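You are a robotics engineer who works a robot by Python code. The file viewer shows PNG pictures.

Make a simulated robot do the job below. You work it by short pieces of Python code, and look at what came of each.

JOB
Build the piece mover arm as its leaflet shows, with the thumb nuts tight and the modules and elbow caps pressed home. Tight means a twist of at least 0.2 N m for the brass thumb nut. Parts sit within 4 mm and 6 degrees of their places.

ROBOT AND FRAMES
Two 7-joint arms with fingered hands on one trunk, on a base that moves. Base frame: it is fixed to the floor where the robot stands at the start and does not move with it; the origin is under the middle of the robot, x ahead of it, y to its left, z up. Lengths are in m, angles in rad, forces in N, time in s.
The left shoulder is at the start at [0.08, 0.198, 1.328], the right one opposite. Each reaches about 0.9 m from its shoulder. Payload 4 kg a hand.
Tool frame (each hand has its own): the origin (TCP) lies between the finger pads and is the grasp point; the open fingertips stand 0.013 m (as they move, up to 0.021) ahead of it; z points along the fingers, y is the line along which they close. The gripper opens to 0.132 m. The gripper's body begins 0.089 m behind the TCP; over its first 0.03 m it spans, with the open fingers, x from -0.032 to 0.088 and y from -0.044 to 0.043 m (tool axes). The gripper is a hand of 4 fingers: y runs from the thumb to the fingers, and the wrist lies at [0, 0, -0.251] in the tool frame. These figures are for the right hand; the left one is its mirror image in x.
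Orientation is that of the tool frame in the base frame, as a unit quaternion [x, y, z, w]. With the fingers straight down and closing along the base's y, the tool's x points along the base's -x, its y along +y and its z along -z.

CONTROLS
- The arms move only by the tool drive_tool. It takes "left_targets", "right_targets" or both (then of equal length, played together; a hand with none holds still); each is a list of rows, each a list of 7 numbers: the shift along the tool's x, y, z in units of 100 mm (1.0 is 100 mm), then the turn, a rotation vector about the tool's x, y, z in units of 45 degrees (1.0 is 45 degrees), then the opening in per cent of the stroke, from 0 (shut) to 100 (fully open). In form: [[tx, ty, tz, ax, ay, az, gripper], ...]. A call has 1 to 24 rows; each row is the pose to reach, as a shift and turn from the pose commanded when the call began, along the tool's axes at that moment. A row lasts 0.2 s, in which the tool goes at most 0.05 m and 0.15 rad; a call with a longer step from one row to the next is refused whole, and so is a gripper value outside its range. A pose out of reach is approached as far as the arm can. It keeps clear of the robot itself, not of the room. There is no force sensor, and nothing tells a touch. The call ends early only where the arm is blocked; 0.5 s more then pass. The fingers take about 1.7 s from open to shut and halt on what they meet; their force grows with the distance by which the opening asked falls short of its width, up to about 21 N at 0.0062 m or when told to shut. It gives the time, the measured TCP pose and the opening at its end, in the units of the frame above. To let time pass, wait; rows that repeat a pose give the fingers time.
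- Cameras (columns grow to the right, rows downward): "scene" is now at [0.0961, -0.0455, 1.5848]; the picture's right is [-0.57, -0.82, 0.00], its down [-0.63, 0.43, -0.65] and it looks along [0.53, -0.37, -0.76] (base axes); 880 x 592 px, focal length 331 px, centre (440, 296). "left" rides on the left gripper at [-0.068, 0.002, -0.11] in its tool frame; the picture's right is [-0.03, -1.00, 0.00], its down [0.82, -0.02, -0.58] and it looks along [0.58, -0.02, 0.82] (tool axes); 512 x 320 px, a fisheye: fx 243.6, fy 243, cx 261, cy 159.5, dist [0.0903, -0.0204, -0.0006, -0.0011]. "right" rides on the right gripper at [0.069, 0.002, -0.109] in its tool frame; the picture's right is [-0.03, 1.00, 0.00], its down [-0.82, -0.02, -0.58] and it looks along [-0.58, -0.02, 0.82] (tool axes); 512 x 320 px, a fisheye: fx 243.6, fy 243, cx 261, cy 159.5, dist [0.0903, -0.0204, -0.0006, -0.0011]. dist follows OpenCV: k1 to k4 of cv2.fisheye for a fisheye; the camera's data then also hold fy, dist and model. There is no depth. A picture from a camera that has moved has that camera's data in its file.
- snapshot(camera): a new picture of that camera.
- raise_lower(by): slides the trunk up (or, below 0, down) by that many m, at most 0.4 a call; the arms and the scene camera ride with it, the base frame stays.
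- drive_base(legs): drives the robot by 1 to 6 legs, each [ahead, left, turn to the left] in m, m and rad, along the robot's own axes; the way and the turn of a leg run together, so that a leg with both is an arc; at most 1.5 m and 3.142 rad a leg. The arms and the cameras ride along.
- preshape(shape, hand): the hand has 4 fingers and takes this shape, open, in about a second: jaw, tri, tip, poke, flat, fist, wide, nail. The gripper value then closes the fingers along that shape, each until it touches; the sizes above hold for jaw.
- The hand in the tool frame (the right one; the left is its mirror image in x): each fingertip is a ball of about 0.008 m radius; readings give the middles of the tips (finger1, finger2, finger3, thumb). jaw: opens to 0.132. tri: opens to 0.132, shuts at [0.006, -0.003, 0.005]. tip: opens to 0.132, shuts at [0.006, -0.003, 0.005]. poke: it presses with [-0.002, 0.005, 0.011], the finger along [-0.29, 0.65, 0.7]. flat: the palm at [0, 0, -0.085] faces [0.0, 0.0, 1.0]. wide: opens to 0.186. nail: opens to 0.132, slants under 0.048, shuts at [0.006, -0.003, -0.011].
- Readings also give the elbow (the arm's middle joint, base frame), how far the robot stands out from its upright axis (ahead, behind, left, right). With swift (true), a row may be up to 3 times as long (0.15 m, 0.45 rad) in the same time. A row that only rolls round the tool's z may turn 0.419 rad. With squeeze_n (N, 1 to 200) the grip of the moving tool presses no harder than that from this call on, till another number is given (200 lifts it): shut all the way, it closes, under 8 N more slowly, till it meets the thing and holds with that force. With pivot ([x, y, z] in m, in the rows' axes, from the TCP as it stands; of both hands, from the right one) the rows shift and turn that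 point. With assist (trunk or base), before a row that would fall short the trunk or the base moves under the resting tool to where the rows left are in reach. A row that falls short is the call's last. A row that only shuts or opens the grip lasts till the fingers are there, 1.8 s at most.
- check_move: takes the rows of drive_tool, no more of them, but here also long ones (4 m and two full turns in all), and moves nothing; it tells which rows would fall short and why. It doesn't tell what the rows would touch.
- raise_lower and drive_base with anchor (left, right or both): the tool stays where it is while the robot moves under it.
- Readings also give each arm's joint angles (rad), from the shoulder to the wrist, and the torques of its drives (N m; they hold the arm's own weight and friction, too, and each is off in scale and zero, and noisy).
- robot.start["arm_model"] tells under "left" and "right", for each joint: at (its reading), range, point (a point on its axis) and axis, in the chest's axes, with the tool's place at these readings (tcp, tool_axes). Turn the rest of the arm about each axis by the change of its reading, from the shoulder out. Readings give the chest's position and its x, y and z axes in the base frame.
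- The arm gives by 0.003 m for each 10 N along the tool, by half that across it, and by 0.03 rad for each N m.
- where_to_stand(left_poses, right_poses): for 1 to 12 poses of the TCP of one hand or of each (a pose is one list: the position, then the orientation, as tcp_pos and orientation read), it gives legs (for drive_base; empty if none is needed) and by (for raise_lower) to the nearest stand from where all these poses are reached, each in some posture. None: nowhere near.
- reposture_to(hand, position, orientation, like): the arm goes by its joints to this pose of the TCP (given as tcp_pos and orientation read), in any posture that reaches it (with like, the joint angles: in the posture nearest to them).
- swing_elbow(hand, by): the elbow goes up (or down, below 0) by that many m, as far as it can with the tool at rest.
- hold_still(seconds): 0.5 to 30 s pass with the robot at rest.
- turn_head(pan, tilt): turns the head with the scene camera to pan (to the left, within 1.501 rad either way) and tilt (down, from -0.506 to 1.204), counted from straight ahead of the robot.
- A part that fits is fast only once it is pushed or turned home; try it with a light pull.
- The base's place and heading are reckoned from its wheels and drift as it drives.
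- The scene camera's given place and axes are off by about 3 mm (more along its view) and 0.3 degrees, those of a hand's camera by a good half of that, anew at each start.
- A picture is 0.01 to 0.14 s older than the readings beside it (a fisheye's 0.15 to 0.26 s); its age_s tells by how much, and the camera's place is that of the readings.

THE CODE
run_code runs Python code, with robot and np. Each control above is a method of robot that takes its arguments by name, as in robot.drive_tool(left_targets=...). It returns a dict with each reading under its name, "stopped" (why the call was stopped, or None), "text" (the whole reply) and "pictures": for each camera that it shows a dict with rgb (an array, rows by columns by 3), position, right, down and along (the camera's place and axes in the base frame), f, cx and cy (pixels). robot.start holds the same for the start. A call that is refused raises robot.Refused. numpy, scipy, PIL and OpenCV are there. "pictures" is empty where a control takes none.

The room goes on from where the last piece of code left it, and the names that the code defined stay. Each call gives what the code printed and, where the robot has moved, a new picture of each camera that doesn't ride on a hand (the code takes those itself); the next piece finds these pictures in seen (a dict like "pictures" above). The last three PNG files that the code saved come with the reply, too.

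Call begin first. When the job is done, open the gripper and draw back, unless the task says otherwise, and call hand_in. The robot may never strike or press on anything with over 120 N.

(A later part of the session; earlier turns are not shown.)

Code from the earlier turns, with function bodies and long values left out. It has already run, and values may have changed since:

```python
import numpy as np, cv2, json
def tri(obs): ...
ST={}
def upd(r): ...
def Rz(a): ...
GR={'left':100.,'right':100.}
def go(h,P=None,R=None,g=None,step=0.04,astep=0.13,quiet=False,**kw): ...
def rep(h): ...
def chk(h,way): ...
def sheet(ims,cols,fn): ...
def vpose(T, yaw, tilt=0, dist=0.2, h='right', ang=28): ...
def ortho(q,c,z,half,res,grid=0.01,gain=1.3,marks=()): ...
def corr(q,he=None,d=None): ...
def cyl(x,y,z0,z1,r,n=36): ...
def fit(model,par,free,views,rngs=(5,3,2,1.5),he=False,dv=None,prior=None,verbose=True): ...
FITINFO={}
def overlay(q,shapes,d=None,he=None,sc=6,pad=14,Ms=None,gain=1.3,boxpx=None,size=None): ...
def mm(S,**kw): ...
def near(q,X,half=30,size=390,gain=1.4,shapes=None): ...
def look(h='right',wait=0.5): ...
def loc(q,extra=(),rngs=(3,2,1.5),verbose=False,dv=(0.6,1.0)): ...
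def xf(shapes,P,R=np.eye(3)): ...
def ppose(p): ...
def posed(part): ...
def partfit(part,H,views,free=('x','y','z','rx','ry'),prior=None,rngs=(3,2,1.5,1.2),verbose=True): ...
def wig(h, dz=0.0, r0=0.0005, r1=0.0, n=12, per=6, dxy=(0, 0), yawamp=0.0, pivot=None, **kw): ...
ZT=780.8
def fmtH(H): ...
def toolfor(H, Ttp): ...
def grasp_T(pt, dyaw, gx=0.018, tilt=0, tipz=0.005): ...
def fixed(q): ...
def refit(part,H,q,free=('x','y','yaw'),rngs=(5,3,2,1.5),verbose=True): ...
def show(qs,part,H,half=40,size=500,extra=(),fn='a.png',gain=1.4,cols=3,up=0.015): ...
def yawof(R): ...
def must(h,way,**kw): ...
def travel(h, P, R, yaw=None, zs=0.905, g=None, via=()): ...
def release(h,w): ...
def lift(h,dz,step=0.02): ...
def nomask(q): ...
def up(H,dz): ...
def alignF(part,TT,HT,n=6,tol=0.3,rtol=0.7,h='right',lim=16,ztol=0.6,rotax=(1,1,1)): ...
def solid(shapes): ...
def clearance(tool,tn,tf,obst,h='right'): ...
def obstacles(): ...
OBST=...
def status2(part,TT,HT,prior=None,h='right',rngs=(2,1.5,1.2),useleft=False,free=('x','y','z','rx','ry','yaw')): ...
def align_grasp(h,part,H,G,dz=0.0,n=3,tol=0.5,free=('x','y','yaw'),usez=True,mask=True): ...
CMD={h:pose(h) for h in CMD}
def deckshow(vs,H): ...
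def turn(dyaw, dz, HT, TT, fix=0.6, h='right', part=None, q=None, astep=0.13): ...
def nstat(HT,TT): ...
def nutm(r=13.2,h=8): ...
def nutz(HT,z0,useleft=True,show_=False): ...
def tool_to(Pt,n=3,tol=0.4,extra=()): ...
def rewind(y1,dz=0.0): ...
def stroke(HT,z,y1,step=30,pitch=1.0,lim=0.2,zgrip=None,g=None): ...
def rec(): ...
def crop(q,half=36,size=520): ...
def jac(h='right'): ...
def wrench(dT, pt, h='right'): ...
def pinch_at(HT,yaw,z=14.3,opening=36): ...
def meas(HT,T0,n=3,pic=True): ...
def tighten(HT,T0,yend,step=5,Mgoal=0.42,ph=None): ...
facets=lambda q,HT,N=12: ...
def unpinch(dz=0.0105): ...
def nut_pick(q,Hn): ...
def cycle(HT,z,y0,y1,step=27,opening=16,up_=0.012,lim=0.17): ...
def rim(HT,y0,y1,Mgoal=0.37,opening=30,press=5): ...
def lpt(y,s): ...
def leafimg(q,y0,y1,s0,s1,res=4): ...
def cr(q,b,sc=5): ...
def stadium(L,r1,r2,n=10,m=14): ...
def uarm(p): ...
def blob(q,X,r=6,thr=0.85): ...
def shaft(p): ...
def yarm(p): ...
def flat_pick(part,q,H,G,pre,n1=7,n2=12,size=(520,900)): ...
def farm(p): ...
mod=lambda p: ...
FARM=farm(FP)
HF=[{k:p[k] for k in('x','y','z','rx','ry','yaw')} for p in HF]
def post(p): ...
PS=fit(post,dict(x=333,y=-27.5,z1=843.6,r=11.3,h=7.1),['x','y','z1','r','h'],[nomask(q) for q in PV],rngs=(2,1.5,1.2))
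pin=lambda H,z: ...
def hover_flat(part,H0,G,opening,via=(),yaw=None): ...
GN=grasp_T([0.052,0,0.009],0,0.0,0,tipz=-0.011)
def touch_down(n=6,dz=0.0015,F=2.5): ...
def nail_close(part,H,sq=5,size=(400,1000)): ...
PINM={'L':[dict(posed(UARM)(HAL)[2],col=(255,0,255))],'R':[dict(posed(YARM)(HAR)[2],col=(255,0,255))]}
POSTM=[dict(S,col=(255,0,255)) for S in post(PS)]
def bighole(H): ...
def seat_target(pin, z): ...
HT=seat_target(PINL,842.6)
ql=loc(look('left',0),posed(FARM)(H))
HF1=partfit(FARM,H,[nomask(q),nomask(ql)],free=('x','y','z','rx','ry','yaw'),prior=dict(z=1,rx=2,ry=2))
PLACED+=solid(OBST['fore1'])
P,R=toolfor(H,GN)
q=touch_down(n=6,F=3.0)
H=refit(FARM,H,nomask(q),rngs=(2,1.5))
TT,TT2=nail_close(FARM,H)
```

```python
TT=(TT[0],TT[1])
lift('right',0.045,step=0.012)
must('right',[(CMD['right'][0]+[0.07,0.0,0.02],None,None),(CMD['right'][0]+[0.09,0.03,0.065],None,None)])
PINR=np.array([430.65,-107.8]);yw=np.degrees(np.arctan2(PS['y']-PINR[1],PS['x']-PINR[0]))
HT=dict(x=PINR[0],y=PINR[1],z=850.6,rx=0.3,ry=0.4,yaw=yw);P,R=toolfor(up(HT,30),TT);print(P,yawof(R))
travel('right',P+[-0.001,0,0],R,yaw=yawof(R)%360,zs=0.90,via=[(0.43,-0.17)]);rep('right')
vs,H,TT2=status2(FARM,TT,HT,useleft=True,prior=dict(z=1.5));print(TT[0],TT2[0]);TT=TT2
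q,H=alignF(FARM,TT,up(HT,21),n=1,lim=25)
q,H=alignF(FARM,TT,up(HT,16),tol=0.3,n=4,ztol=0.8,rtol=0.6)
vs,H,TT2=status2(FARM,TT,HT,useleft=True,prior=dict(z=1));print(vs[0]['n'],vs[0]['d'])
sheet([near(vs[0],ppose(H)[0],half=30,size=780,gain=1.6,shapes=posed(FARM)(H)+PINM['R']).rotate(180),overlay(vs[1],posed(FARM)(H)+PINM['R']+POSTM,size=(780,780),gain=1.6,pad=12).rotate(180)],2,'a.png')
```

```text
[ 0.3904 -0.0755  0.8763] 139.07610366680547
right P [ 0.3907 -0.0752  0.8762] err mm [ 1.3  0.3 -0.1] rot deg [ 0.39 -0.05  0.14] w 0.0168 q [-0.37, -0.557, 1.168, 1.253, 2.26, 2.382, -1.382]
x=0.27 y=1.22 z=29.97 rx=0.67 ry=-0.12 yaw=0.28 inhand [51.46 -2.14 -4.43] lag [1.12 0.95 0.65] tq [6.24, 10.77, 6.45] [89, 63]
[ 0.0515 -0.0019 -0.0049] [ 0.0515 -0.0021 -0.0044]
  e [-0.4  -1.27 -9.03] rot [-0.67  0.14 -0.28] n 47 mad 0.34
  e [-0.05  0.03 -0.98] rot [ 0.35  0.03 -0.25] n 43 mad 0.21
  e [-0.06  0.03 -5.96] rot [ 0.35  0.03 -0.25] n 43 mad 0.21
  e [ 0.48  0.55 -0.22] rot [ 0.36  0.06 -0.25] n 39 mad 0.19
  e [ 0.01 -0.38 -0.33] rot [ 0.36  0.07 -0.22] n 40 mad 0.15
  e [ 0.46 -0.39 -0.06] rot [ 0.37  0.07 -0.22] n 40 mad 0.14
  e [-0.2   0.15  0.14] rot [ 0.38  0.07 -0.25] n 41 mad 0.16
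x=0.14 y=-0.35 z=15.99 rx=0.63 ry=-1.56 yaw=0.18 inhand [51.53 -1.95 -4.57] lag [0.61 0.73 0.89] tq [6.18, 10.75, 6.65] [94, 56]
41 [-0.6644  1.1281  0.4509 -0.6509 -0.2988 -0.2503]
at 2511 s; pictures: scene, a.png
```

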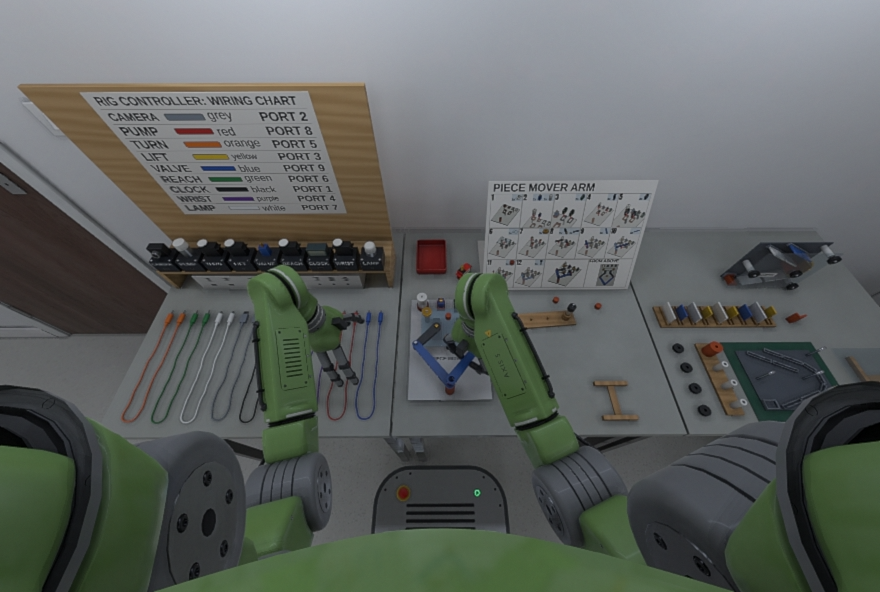

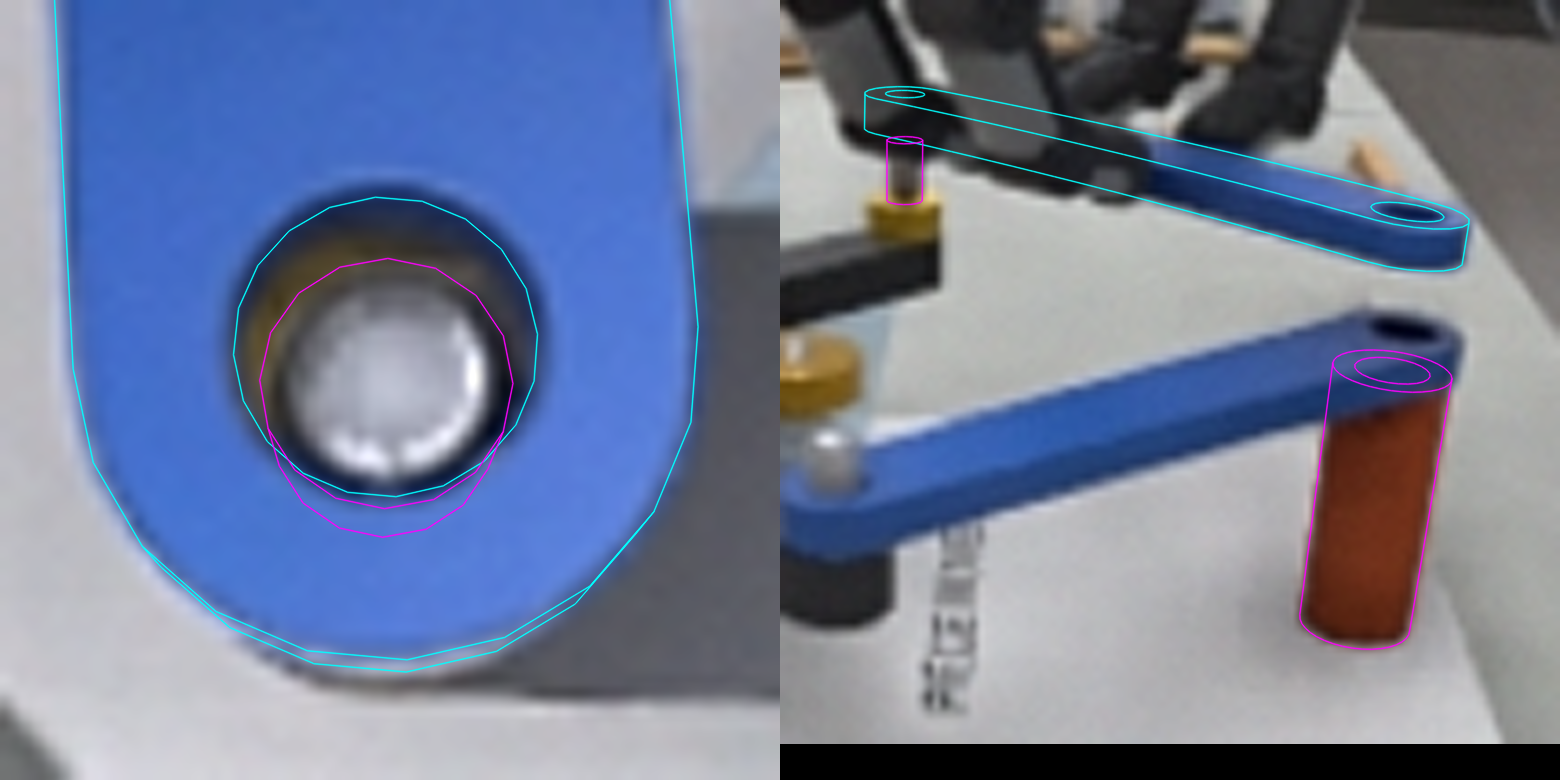

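```python
lag0=(vs[0]['tool'][0][2]-CMD['right'][0][2])*1000
wig('right',-0.0055,0.0003,0.0003,n=14,dxy=(-0.0004,0.0001));vs,H,TT2=status2(FARM,TT,HT,useleft=True,prior=dict(z=1))
ok=(vs[0]['tool'][0][2]-CMD['right'][0][2])*1000-lag0<1.8 and abs(TT2[0][2]-TT[0][2])<0.0015
if ok:
    wig('right',-0.005,0.0002,0.0002,n=8,per=4,dxy=(0.5e-3*(HT['x']-H['x']),0.5e-3*(HT['y']-H['y'])));vs,H,TT2=status2(FARM,TT,HT,useleft=True,prior=dict(z=1))
    print(bighole(H))
sheet([near(vs[0],ppose(H)[0],half=30,size=780,gain=1.6,shapes=posed(FARM)(H)+PINM['R']).rotate(180),overlay(vs[1],posed(FARM)(H)+PINM['R']+POSTM,size=(780,780),gain=1.6,pad=12).rotate(180)],2,'a.png')
```

```text
x=-0.06 y=-0.26 z=10.76 rx=0.14 ry=-1.19 yaw=0.10 inhand [51.51 -1.98 -4.79] lag [0.79 0.69 0.99] tq [6.19, 10.86, 6.35] [99, 63]
x=0.02 y=-0.38 z=4.52 rx=-1.13 ry=0.05 yaw=0.08 inhand [51.96 -1.78 -4.83] lag [ 0.64  0.89 -0.31] tq [6.22, 10.71, 6.6] [85, 57]
[ 1.0182 -1.434  11.2121]
at 2517 s; pictures: scene, a.png
```

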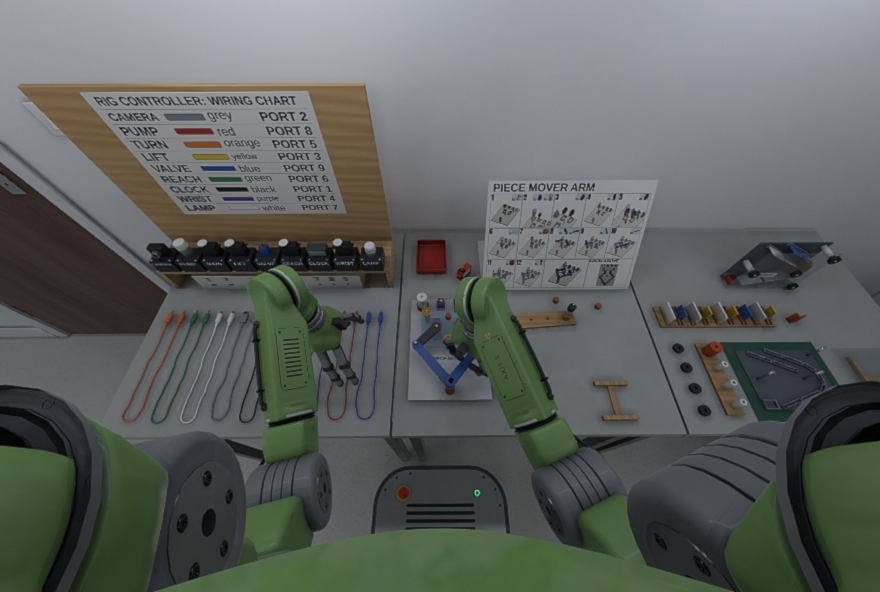

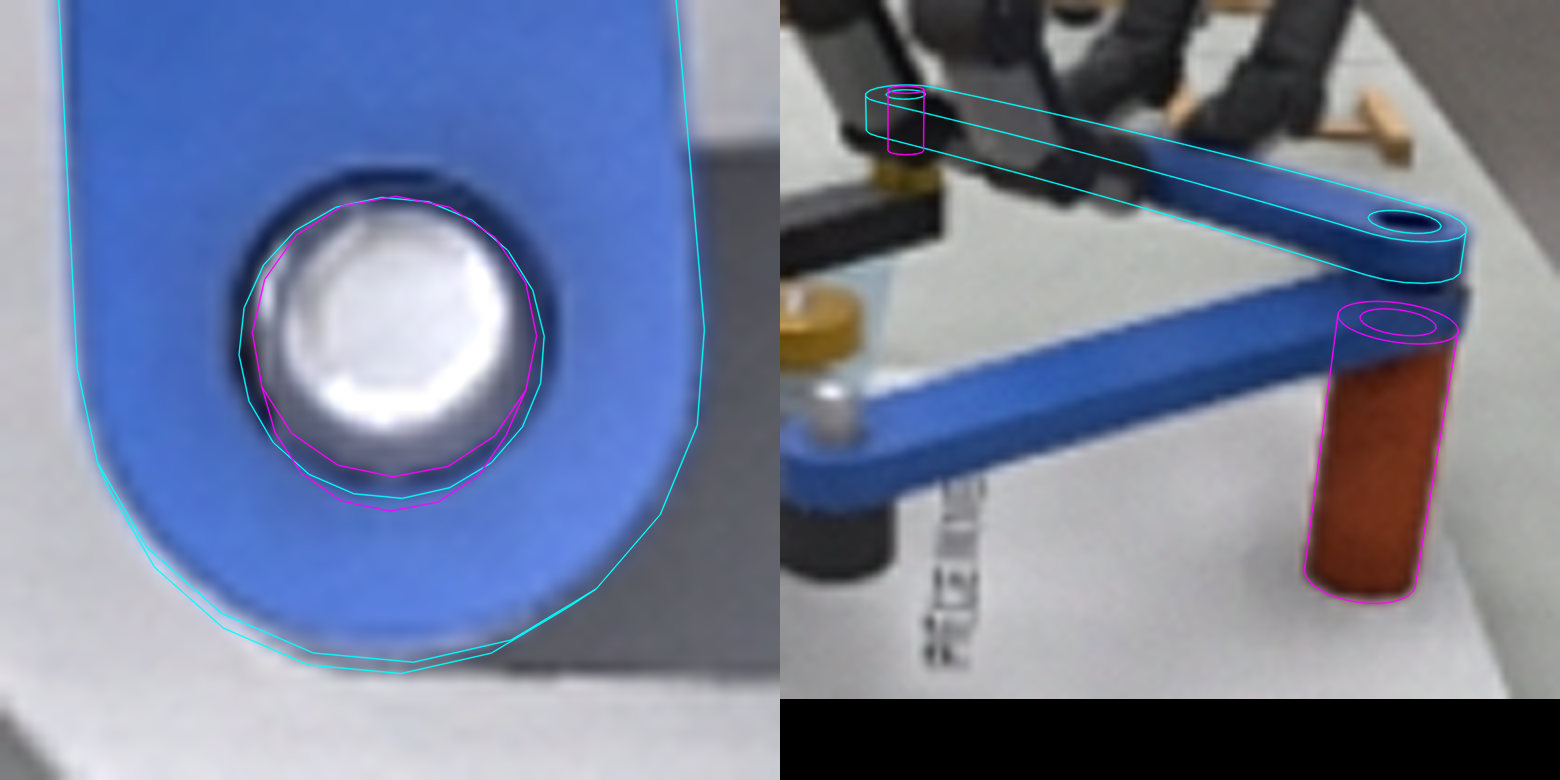

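```python
HT=seat_target(PINR,850.6);HT['x']-=0.2;HT['y']+=0.25;print(fmtH(HT))
q,H=alignF(FARM,TT,up(HT,3.2),tol=0.35,n=4,ztol=1.0,rtol=0.25,rotax=(0,0,1))
vs,H,TT2=status2(FARM,TT,HT,useleft=True,prior=dict(z=1));print(bighole(H));t0=ST['right_joint torques'][2]
for dz in (0.002,0.001,0.001):
    b=bighole(H);wig('right',-dz,0.0001,0.0001,n=4,per=4,dxy=(-0.4e-3*(b[0]+0.2),-0.4e-3*(b[1]-0.25)));vs,H,TT2=status2(FARM,TT,HT,useleft=True,prior=dict(z=1));print(bighole(H))
    if ST['right_joint torques'][2]<t0-0.7 or bighole(H)[2]<7.9: break
sheet([near(vs[0],ppose(H)[0],half=30,size=780,gain=1.6,shapes=posed(FARM)(H)).rotate(180),overlay(vs[1],posed(FARM)(H)+POSTM,size=(780,780),gain=1.6,pad=12).rotate(180)],2,'a.png')
```

```text
x=429.33 y=-106.63 z=850.60 rx=0.30 ry=0.40 yaw=140.58
  e [-1.21  0.96 -0.92] rot [ 0.    0.   -0.23] n 34 mad 0.22
  e [-0.04  0.33 -1.09] rot [ 0.  -0.   0.2] n 33 mad 0.48
  e [-0.32  0.17 -0.57] rot [ 0.   -0.    0.21] n 34 mad 0.33
x=0.23 y=-0.26 z=4.27 rx=-0.90 ry=-0.50 yaw=-0.24 inhand [51.45 -2.01 -4.95] lag [1.08 0.93 0.74] tq [6.23, 10.71, 6.37] [84, 57]
[ 0.3668  0.3967 10.3414]
x=0.18 y=-0.53 z=2.19 rx=-0.37 ry=-0.74 yaw=-0.12 inhand [51.75 -2.18 -4.77] lag [0.91 0.76 0.83] tq [6.04, 10.43, 6.21] [85, 53]
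[ 0.1486 -0.0829  8.6101]
x=-0.86 y=-0.61 z=0.80 rx=-1.30 ry=0.49 yaw=-0.18 inhand [52.11 -1.94 -4.85] lag [-0.1   0.98  0.39] tq [6.04, 10.54, 6.5] [85, 56]
[-0.7926 -0.0359  7.9912]
x=-0.20 y=-0.31 z=0.68 rx=0.13 ry=-0.21 yaw=-0.34 inhand [51.66 -2.07 -4.72] lag [0.61 0.81 1.44] tq [4.8, 9.44, 5.53] [88, 55]
[0.0823 0.5153 8.6826]
at 2528 s; pictures: scene, a.png
```

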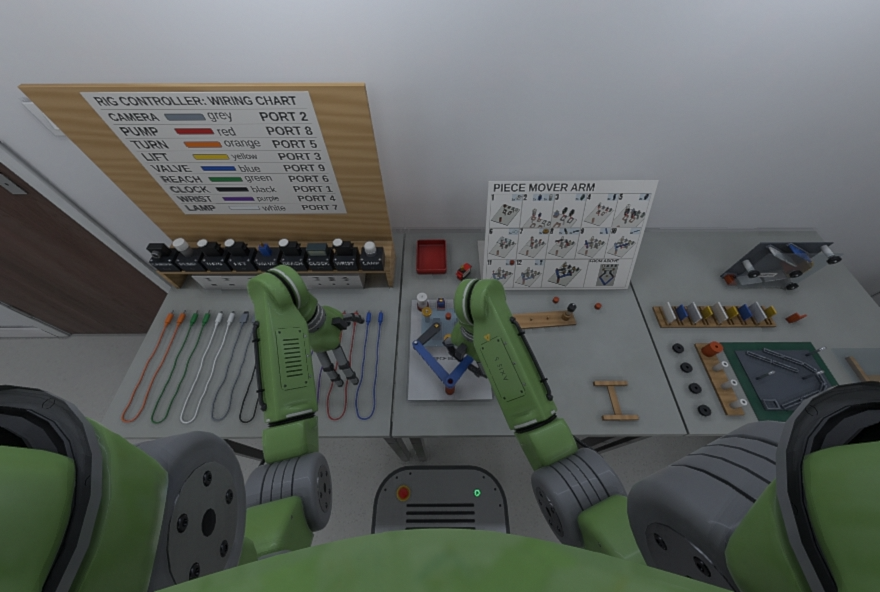

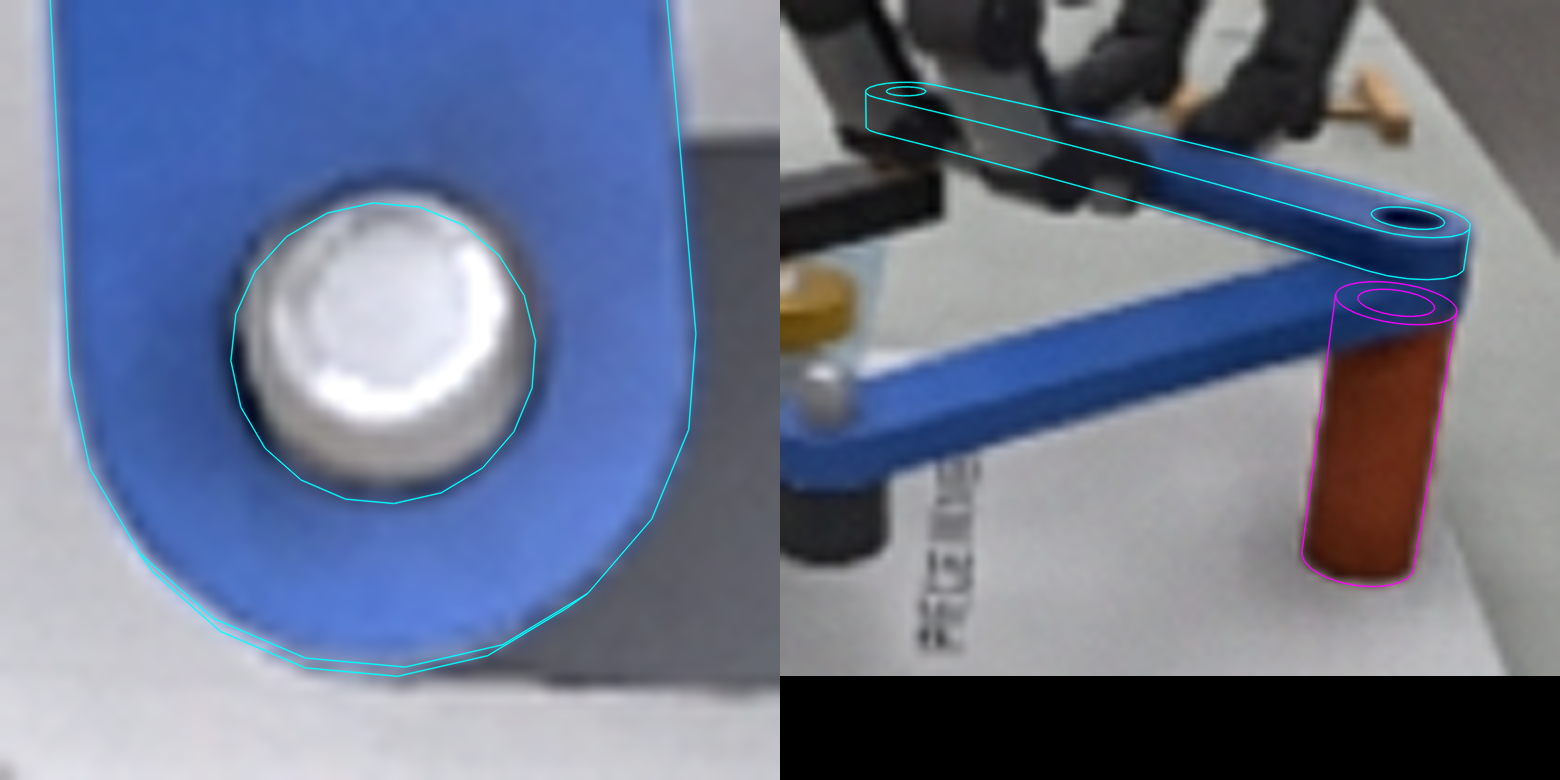

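```python
go('right',CMD['right'][0]+[0,0,0.0004],quiet=True)
release('right',32)
go('right',CMD['right'][0]+[0,0,0.045],step=0.006,quiet=True)
r=upd(robot.preshape(shape='jaw',hand='right'));GR['right']=100
def overhead(Tg,yaw,dist=0.15,tilt=14):
    P,R=vpose(Tg,yaw,tilt,dist,ang=tilt);return P,R
P,R=overhead([0.333,-0.0275,0.855],0,dist=0.16,tilt=12);print(P,clearance((P,R),74,74,obstacles()))
travel('right',P,R,yaw=0,zs=0.915)
q=loc(look(),posed(FARM)(H));ql=loc(look('left',0),posed(FARM)(H))
HF2=partfit(FARM,H,[nomask(q),nomask(ql)],free=('x','y','z','rx','ry','yaw'),prior=dict(z=1,rx=2,ry=2));print(bighole(HF2))
HF1=fit(lambda p:posed(FARM)(p)[:1]+solid(posed(FARM)(HF2)[:1]),HF1,['x','y','yaw'],[nomask(q),nomask(ql)],rngs=(2,1.5,1.2),prior=dict(x=1,y=1));print(bighole(HF1),q['position'])
sheet([overlay(q,posed(FARM)(HF2)+posed(FARM)(HF1),size=(780,780),gain=1.6,pad=15).rotate(180),near(q,[0.333,-0.0275,0.855],half=25,size=780,gain=3).rotate(180)],2,'a.png')
```

```text
[ 0.3771 -0.0299  0.8932] {'fore1': 26.1, 'armY': 31.1, 'armP': 35.6, 'deck': 57.8}
n [103, 84] mad 0.25 x=428.83(0.17) y=-106.37(0.18) z=851.04(0.26) rx=1.24(0.87) ry=-0.12(0.72) yaw=140.28(0.09)
[-0.2846  1.0086  9.0372]
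n [48, 57] mad 0.28 x=428.36(0.28) y=53.23(0.26) yaw=-140.31(0.14)
[-0.783   0.9116  0.751 ] [ 0.3366 -0.0276  1.0124]
at 2539 s; pictures: scene, a.png
```

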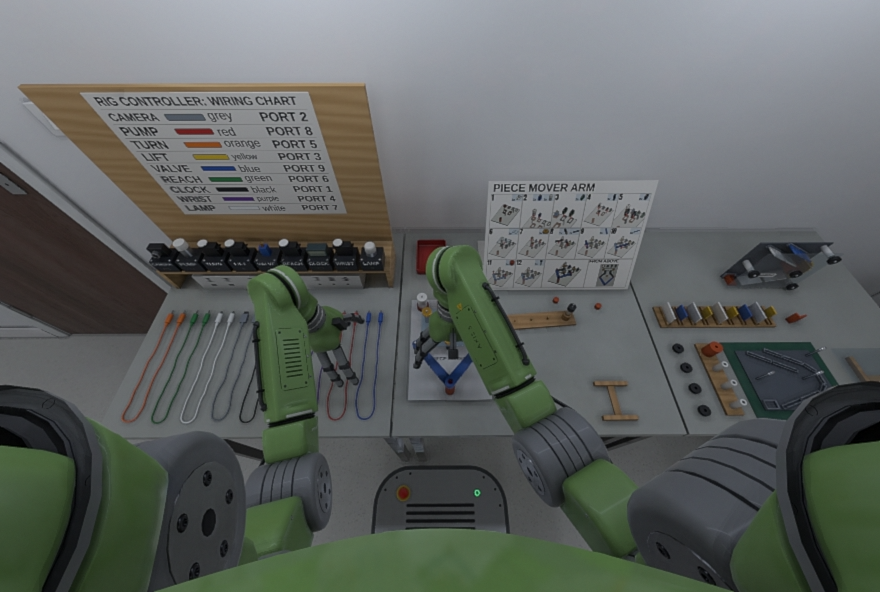

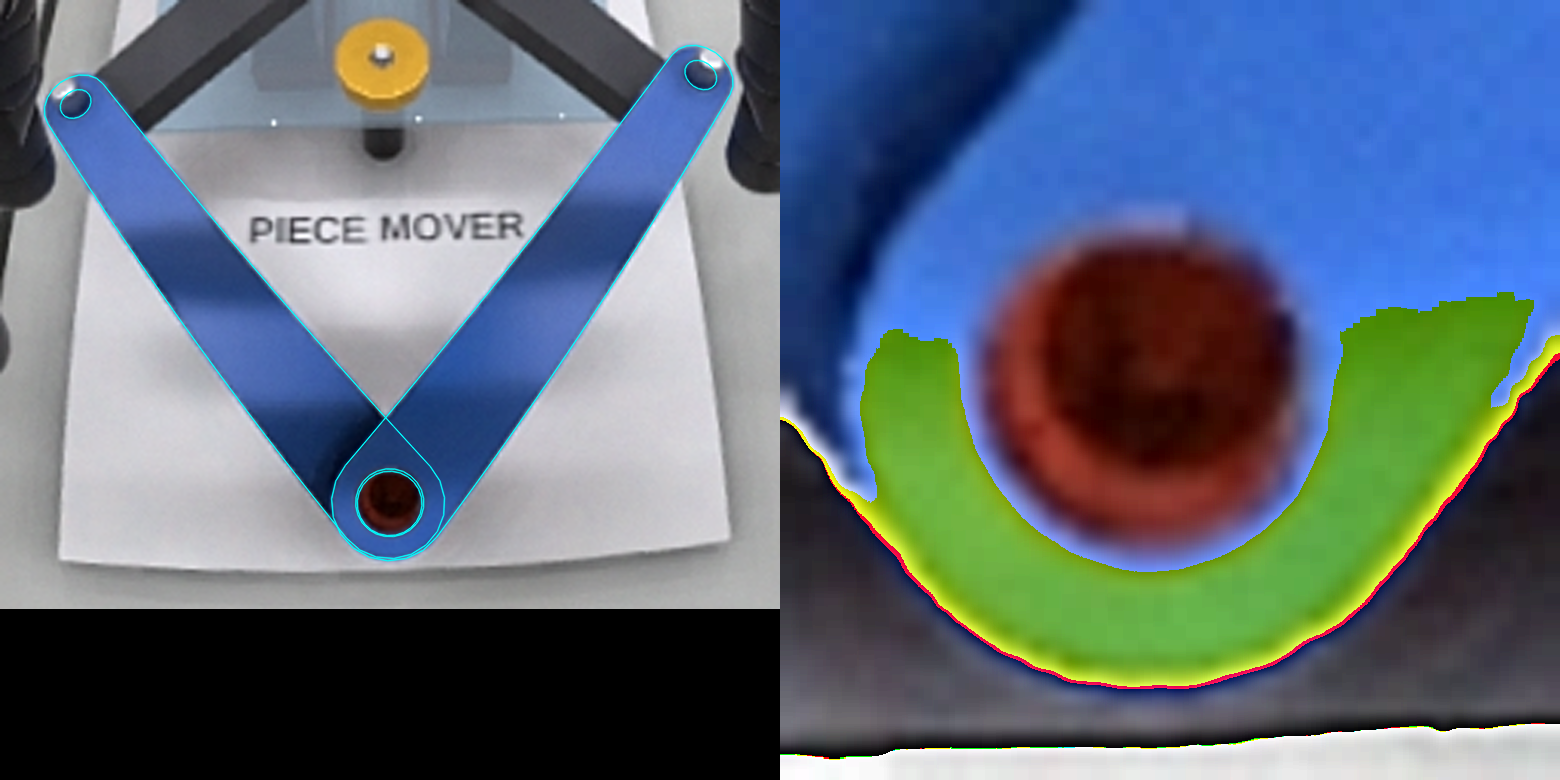

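```python
OBST['fore1']=posed(FARM)(HF1)[:1];OBST['fore2']=posed(FARM)(HF2)[:1];PLACED+=solid(OBST['fore2'])
CV=[]
for Tg,yw,tl,d in[([0.565,-0.36,0.81],0,-5,0.225),([0.56,-0.37,0.81],70,-10,0.235),([0.565,-0.38,0.81],-70,-10,0.24),([0.565,-0.42,0.80],10,5,0.22)]:
    P,R=vpose(Tg,yw,tl,d,ang=28);c=clearance((P,R),74,74,obstacles());print(yw,P,c)
    if min(c.values())<15: continue
    try: travel('right',P,R,yaw=yw,zs=max(0.915,P[2]))
    except RuntimeError as e: print(e);continue
    CV.append(fixed(look()))
def capm(p): return [mm(cyl(0,0,0,p['h'],p['r'],28),feat='orange',thr=8,mode='tbs',draw='tbsf')]
HC=[];ims=[]
for x,y in[(588,-332.8),(566.7,-445.8)]:
    mod=lambda p:xf(capm(p),*ppose(p))
    p=fit(mod,dict(x=x,y=y,z=ZT,rx=0,ry=0,yaw=0,r=8,h=11),['x','y','r','h'],CV,rngs=(5,3,2,1.5,1.2),dv=(0.2,0.4));HC.append(p)
    ims+=[overlay(q,mod(p),d=d,size=(390,390),gain=1.5,pad=8).rotate(180) for q,d in zip(CV,FITINFO['D'])]
ims+=[near(q,[0.531,-0.347,0.825],half=50,size=390,gain=1.5).rotate(180) for q in CV]
sheet(ims,len(CV),'a.png')
```

```text
0 [ 0.5203 -0.3624  0.8952] {'toolpin': 55.0, 'peg2': 84.3, 'rack': 93.6, 'table': 99.8}
70 [ 0.5424 -0.4255  0.8988] {'leaflet': 50.7, 'toolpin': 61.3, 'table': 102.0, 'rack': 107.4}
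-70 [ 0.5418 -0.3233  0.9027] {'leaflet': 53.0, 'toolpin': 59.1, 'cap1': 103.1, 'table': 105.9}
10 [ 0.5385 -0.4271  0.887 ] {'toolpin': 17.4, 'rack': 85.5, 'leaflet': 86.8, 'cap1': 88.5}
n [36, 36, 34, 36] mad 0.32 x=588.18(0.21) y=-332.25(0.19) r=7.63(0.13) h=11.51(0.50)
n [36, 34, 36, 17] mad 0.21 x=567.23(0.20) y=-445.59(0.20) r=7.53(0.13) h=11.68(0.51)
at 2562 s; pictures: scene, a.png
```

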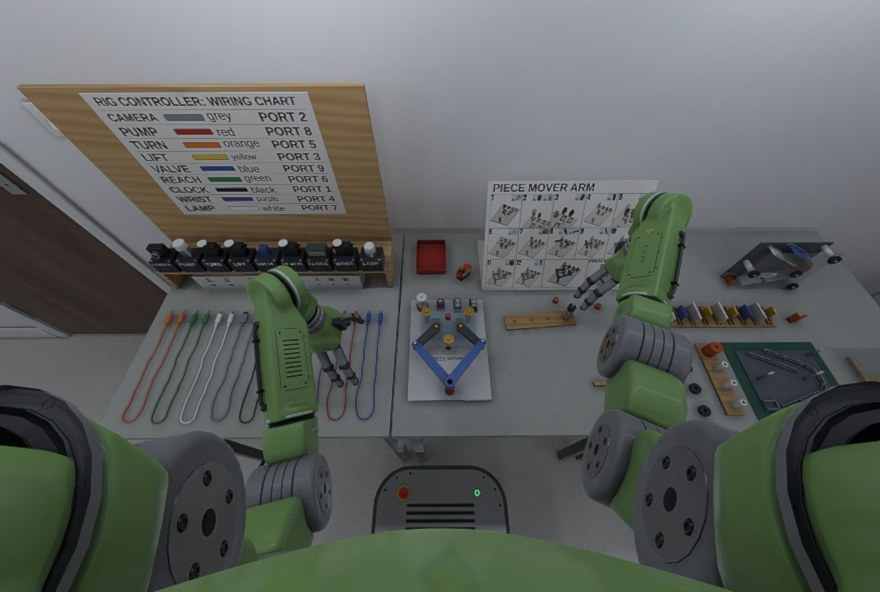

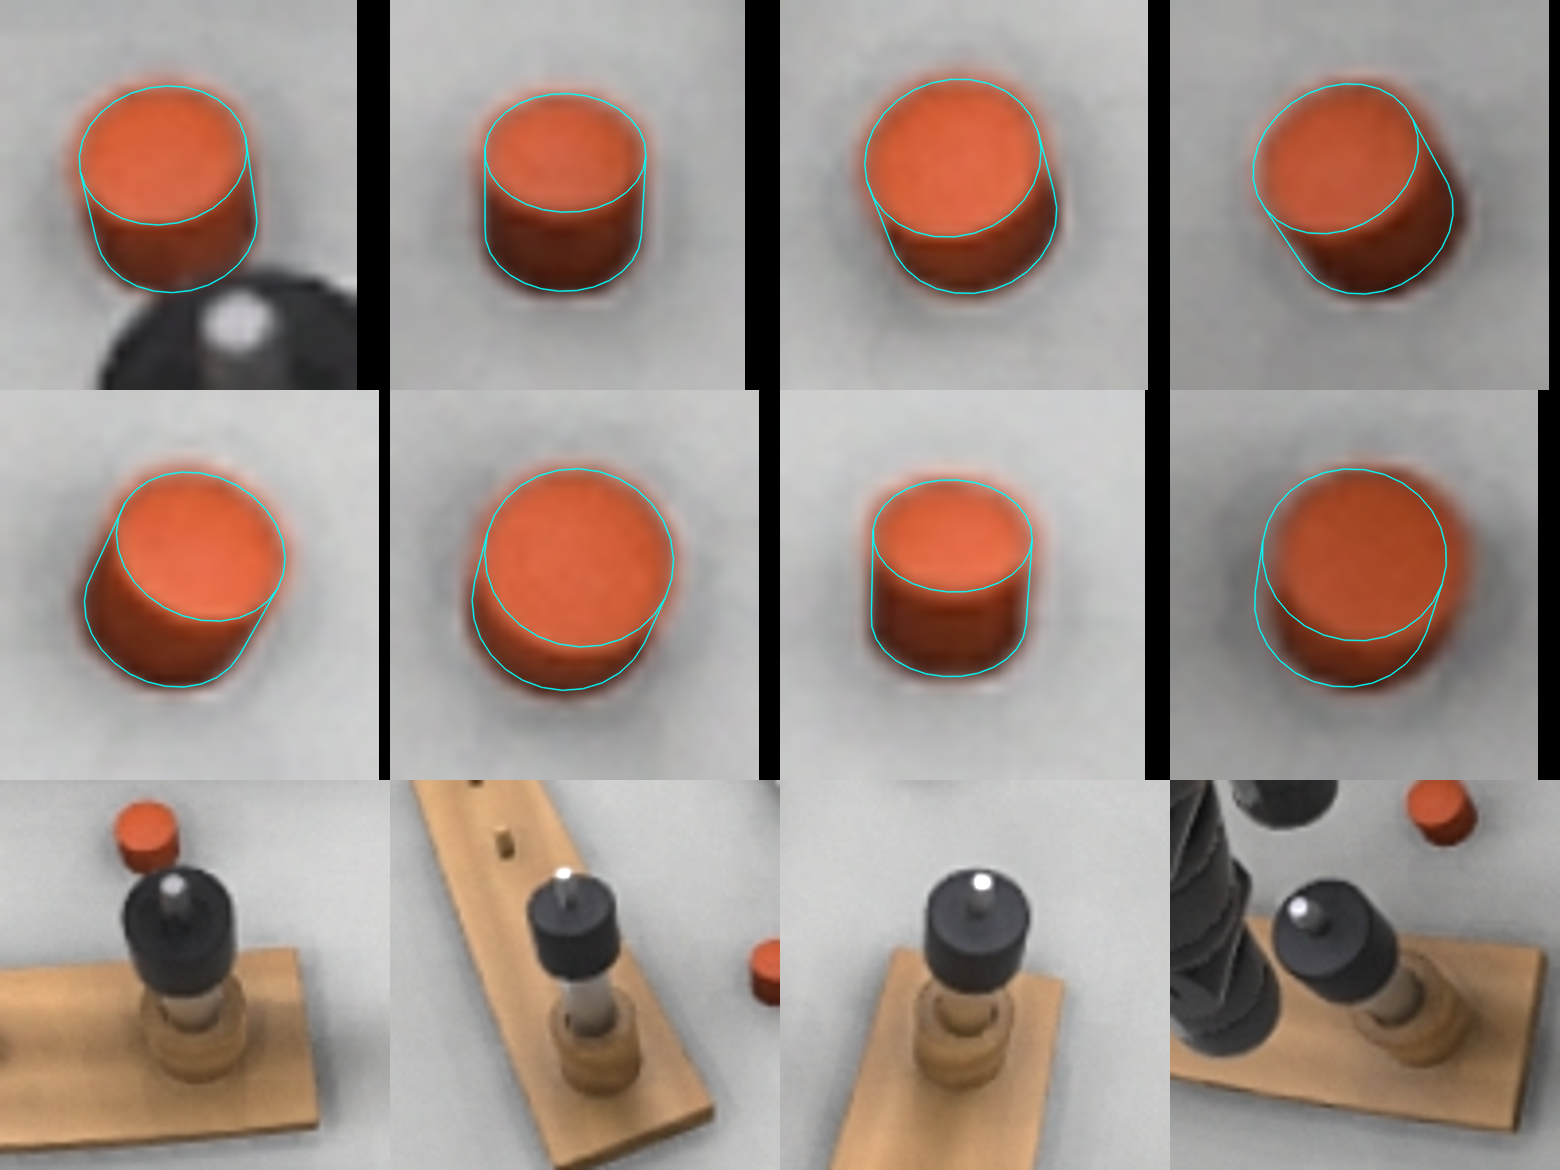

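```python
CAP=capm(dict(r=7.7,h=11.8));HC=[{k:p[k] for k in('x','y','z','rx','ry','yaw')} for p in HC]
def tpm(p): # origin under the head
    return [dict(mm(cyl(0,0,0,p['hh'],p['rh'],28),feat='dark',thr=12,mode='tbs',draw='tbsf'),solid=True),mm(cyl(0,0,-p['ls'],0,p['rs'],20),feat='blue',thr=4,mode='s',draw='tbsf'),mm(cyl(0,0,p['hh'],p['hh']+p['hn'],2.6,12),draw='tbsf')]
mod=lambda p:xf(tpm(p),*ppose(p))
p=dict(x=531,y=-347,z=832,rx=0,ry=0,yaw=0,hh=16,rh=10.5,ls=22,rs=6,hn=9)
p=fit(mod,p,['x','y','z'],[nomask(q) for q in CV],rngs=(6,4,2.5),dv=(0.2,0.4))
p=fit(mod,p,['x','y','z','hh','rh','rs','rx','ry'],[nomask(q) for q in CV],rngs=(2.5,1.5,1.2),dv=(0.2,0.4),prior=dict(rx=3,ry=3));TPP=p
D=FITINFO['D'];CVc=[dict(corr(q,None,d),cam='fixed') for q,d in zip(CV,D)]
X=ppose(p)[0]+[0,0,(p['hh']+9)*1e-3];Xt,e=tri([(q,*blob(q,X,r=4,thr=0.8)) for q in CVc]);print(Xt*1000,e*1000)
sheet([overlay(q,mod(p),size=(390,700),gain=1.5,pad=25).rotate(180) for q in CVc],4,'a.png')
print([ (k,np.round(np.array([S['V'] for S in (v if isinstance(v,list) else [v])][0]).min(0)*1000),np.round(np.array([S['V'] for S in (v if isinstance(v,list) else [v])][0]).max(0)*1000)) for k,v in OBST.items() if k in('toolpin','leaflet','rack','cap1')])
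```

```text
n [37, 53, 42, 44] mad 1.37 x=531.30(0.17) y=-346.55(0.19) z=830.97(0.30)
n [38, 53, 40, 45] mad 0.25 x=531.18(0.16) y=-346.59(0.21) z=833.10(0.39) hh=14.50(0.48) rh=9.82(0.08) rs=6.07(0.24) rx=-0.01(1.08) ry=0.33(0.62)
[ 531.2286 -346.709   856.9283] [0.3804 0.2644 0.1562 0.4503]
[('leaflet', array([ 625., -560.,  781.]), array([ 814., -126.,  786.])), ('rack', array([ 498., -371.,  781.]), array([ 554., -183.,  787.])), ('toolpin', array([ 519., -359.,  781.]), array([ 543., -335.,  850.])), ('cap1', array([ 580., -341.,  781.]), array([ 596., -325.,  793.]))]
at 2562 s; pictures: a.png
```

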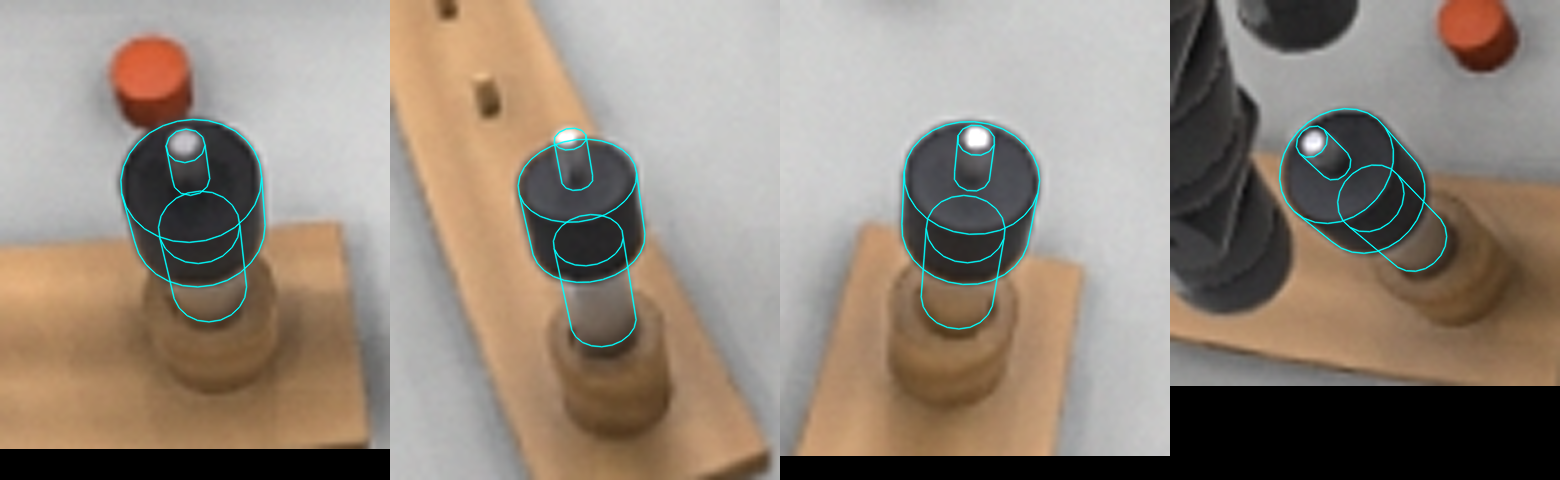

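```python
HTP={k:TPP[k] for k in('x','y','z','rx','ry','yaw')};HTP.update(rx=0,ry=0)
OBST['toolpin']=[mm(cyl(531.2,-346.6,832.5,848,10)),mm(cyl(531.2,-346.6,848,857.5,2.8)),mm(cyl(531.2,-346.6,805,833,6.2)),mm(cyl(531.2,-346.6,785,809,11.5))]
OBST['cap2']=posed(CAP)(HC[1])
for ci in (0,1):
    res=[]
    ob={k:v for k,v in obstacles().items() if k not in('cap%d'%(ci+1),'table')}
    for gx in (0.0185,-0.018):
        for yw in range(-100,200,10):
            for tl in (0,-4,-8) if gx>0 else (0,4):
                G=grasp_T([0,0,0.009],yw,gx,tl);T=toolfor(HC[ci],G)
                c1=clearance(T,21,21,ob);c2=clearance(T,13 if gx>0 else 4,4 if gx>0 else 13,ob)
                res.append((min(min(c1.values()),min(c2.values())),gx,yw,tl,list(c1.items())[:2],list(c2.items())[:1]))
    res.sort(key=lambda r:-r[0])
    for r in [r for r in res if r[1]>0][:6]+[r for r in res if r[1]<0][:3]: print(ci,r)
```

```text
0 (-0.1, 0.0185, 180, -8, [('rack', -0.1), ('toolpin', 2.4)], [('rack', -0.1)])
0 (-0.1, 0.0185, 190, -8, [('rack', -0.1), ('leaflet', 2.5)], [('rack', -0.1)])
0 (-1.0, 0.0185, -90, -4, [('toolpin', -1.0), ('leaflet', 0.0)], [('toolpin', 2.1)])
0 (-1.9, 0.0185, 170, -8, [('toolpin', -1.9), ('rack', -0.1)], [('toolpin', -1.4)])
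0 (-2.0, 0.0185, -90, -8, [('toolpin', -2.0), ('leaflet', -0.0)], [('toolpin', 3.9)])
0 (-2.2, 0.0185, 120, -4, [('rack', -2.2), ('toolpin', -0.7)], [('toolpin', 3.3)])
0 (-0.2, -0.018, 90, 4, [('toolpin', -0.2), ('leaflet', -0.0)], [('toolpin', 2.6)])
0 (-2.2, -0.018, -60, 4, [('rack', -2.2), ('toolpin', -1.6)], [('toolpin', 3.7)])
0 (-2.7, -0.018, -10, 4, [('rack', -2.7), ('toolpin', -1.8)], [('rack', -2.6)])
1 (37.5, 0.0185, 190, 0, [('leaflet', 37.5), ('toolpin', 37.8)], [('leaflet', 37.5)])
1 (31.2, 0.0185, 180, 0, [('toolpin', 31.2), ('rack', 33.8)], [('leaflet', 38.8)])
1 (30.4, 0.0185, 180, -4, [('leaflet', 30.4), ('toolpin', 31.3)], [('leaflet', 30.4)])
1 (29.2, 0.0185, 190, -4, [('leaflet', 29.2), ('toolpin', 38.0)], [('leaflet', 29.2)])
1 (28.6, 0.0185, 130, -8, [('leaflet', 28.6), ('rack', 29.2)], [('leaflet', 32.0)])
1 (28.0, 0.0185, 120, 0, [('leaflet', 28.0), ('rack', 29.9)], [('leaflet', 31.9)])
1 (37.5, -0.018, 20, 0, [('rack', 37.5), ('toolpin', 37.6)], [('leaflet', 41.4)])
1 (37.2, -0.018, 20, 4, [('rack', 37.2), ('toolpin', 37.7)], [('leaflet', 40.6)])
1 (36.6, -0.018, 10, 0, [('rack', 36.6), ('toolpin', 38.7)], [('rack', 42.7)])
at 2562 s; pictures: none, as the robot has not moved
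```

```python
ci=0;res=[]
ob={k:v for k,v in obstacles().items() if k in('leaflet','toolpin','rack','peg2')}
for yw in range(-40,50,10):
    for tl in (-12,-16,-20,-24,-28):
        G=grasp_T([0,0,0.0098],yw,0.0185,tl);T=toolfor(HC[ci],G)
        c1=clearance(T,19.5,19.5,ob);c2=clearance(T,13,4,ob)
        res.append((min(min(c1.values()),min(c2.values())),yw,tl,list(c1.items())[:3],list(c2.items())[:1]))
res.sort(key=lambda r:-r[0])
for r in res[:8]: print(r)
sheet([ortho(q,(0.59,-0.335),0.781,(0.07,0.07),5000,grid=0.01) for q in (CVc[0],CVc[2])],2,'a.png')
```

```text
(6.9, 0, -28, [('leaflet', 6.9), ('toolpin', 7.6), ('rack', 23.9)], [('leaflet', 6.9)])
(4.8, 0, -24, [('leaflet', 4.8), ('toolpin', 8.6), ('rack', 25.0)], [('leaflet', 4.8)])
(4.3, -10, -28, [('leaflet', 4.3), ('toolpin', 6.4), ('rack', 20.2)], [('toolpin', 5.6)])
(4.3, 10, -28, [('leaflet', 4.3), ('toolpin', 7.0), ('rack', 22.3)], [('leaflet', 6.7)])
(2.8, 0, -20, [('leaflet', 2.8), ('toolpin', 11.8), ('rack', 25.9)], [('leaflet', 2.8)])
(2.7, 20, -28, [('leaflet', 2.7), ('toolpin', 7.5), ('rack', 17.5)], [('leaflet', 7.4)])
(2.3, -10, -24, [('leaflet', 2.3), ('toolpin', 10.9), ('rack', 21.2)], [('leaflet', 4.6)])
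(2.3, 10, -24, [('leaflet', 2.3), ('toolpin', 8.4), ('rack', 23.2)], [('leaflet', 4.6)])
at 2562 s; pictures: a.png
```

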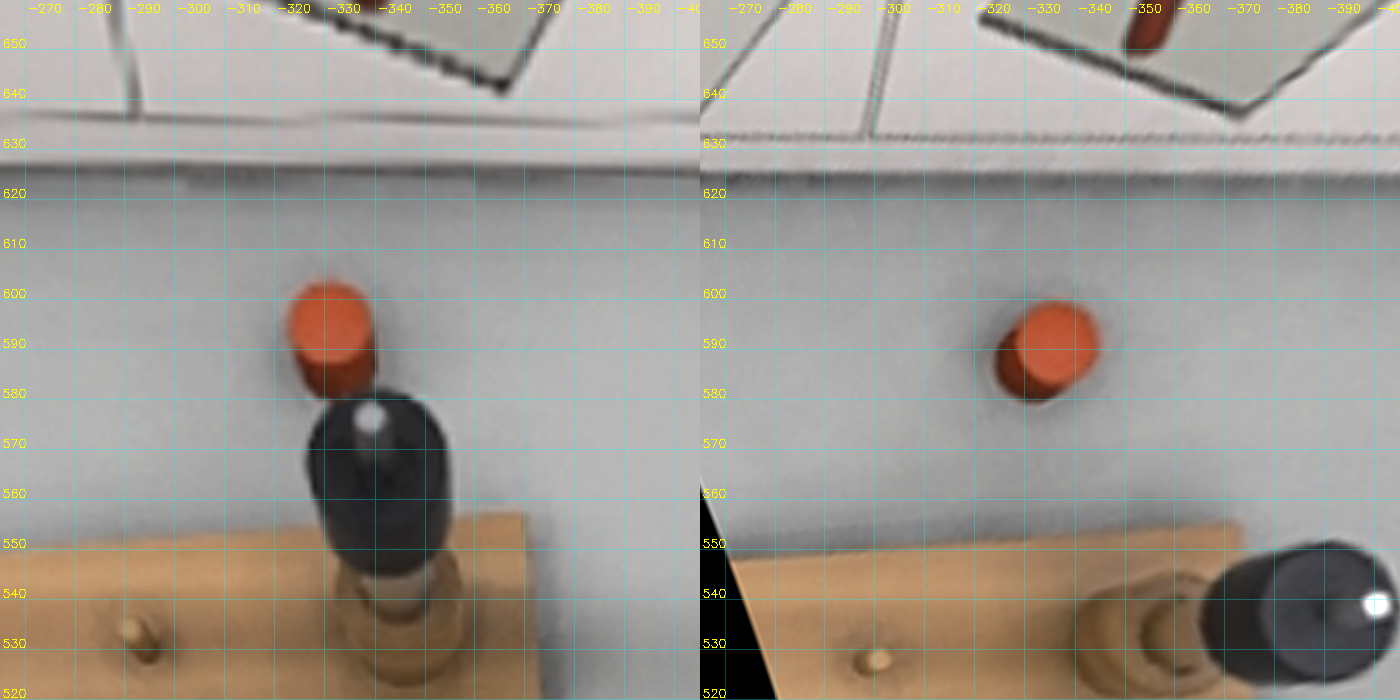

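```python
GC=grasp_T([0,0,0.0098],0,0.0185,-26)
ob={k:v for k,v in obstacles().items() if k not in('cap2',)}
print(clearance(toolfor(HC[1],GC),20,20,ob))
release('right',24)
P,R=toolfor(HC[1],GC)
travel('right',P+[-0.001,0,0.045],R,yaw=0,zs=0.91)
q=fixed(look());H=refit(CAP,HC[1],q,free=('x','y'),rngs=(5,3,1.5))
q,H=align_grasp('right',CAP,H,GC,dz=0.045,free=('x','y'),n=1,tol=1.0)
go('right',CMD['right'][0]+[0,0,-0.03],step=0.01,quiet=True)
q,H=align_grasp('right',CAP,H,GC,dz=0.015,free=('x','y'),n=2,tol=0.6)
go('right',CMD['right'][0]+[0,0,-0.011],step=0.005,quiet=True)
q,H=align_grasp('right',CAP,H,GC,dz=0.003,free=('x','y'),n=3,tol=0.5)
show([q],CAP,H,half=70,size=800,up=0.005);rep('right')
```

```text
{'table': 2.0, 'leaflet': 24.3, 'toolpin': 34.6, 'rack': 36.6}
n [42] mad 0.14 x=566.49(0.16) y=-445.54(0.11)
  align [ 566.39 -445.57    0.  ] n 42 e [-0.11  1.06 -0.95] rot [-0.37  0.07 -0.03]
  align [ 566.92 -445.84    0.  ] n 42 e [-0.52 -1.05 -0.22] rot [-0.33  0.1  -0.05]
  align [ 566.42 -445.62    0.  ] n 46 e [-0.47 -1.88 -1.58] rot [ 0.16 -0.33 -0.05]
  align [ 566.31 -446.58    0.  ] n 48 e [-1.2  -0.11  1.17] rot [-0.37  0.08 -0.07]
  align [ 566.04 -445.74    0.  ] n 46 e [-0.11  0.76  0.65] rot [-0.38  0.09  0.01]
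  align [ 566.7  -445.68    0.  ] n 29 e [ 0.78 -0.02 -1.21] rot [-0.34  0.12 -0.04]
  align [ 565.66 -445.27    0.  ] n 29 e [ 0.05 -0.12  0.89] rot [-0.36  0.17 -0.05]
right P [ 0.58   -0.4447  0.8051] err mm [ 0.   1.5 -0.6] rot deg [ 0.39 -0.18  0.03] w 0.0251 q [0.557, 0.236, 0.312, 1.237, 2.88, 1.674, 0.513]
at 2582 s; pictures: scene, a.png
```

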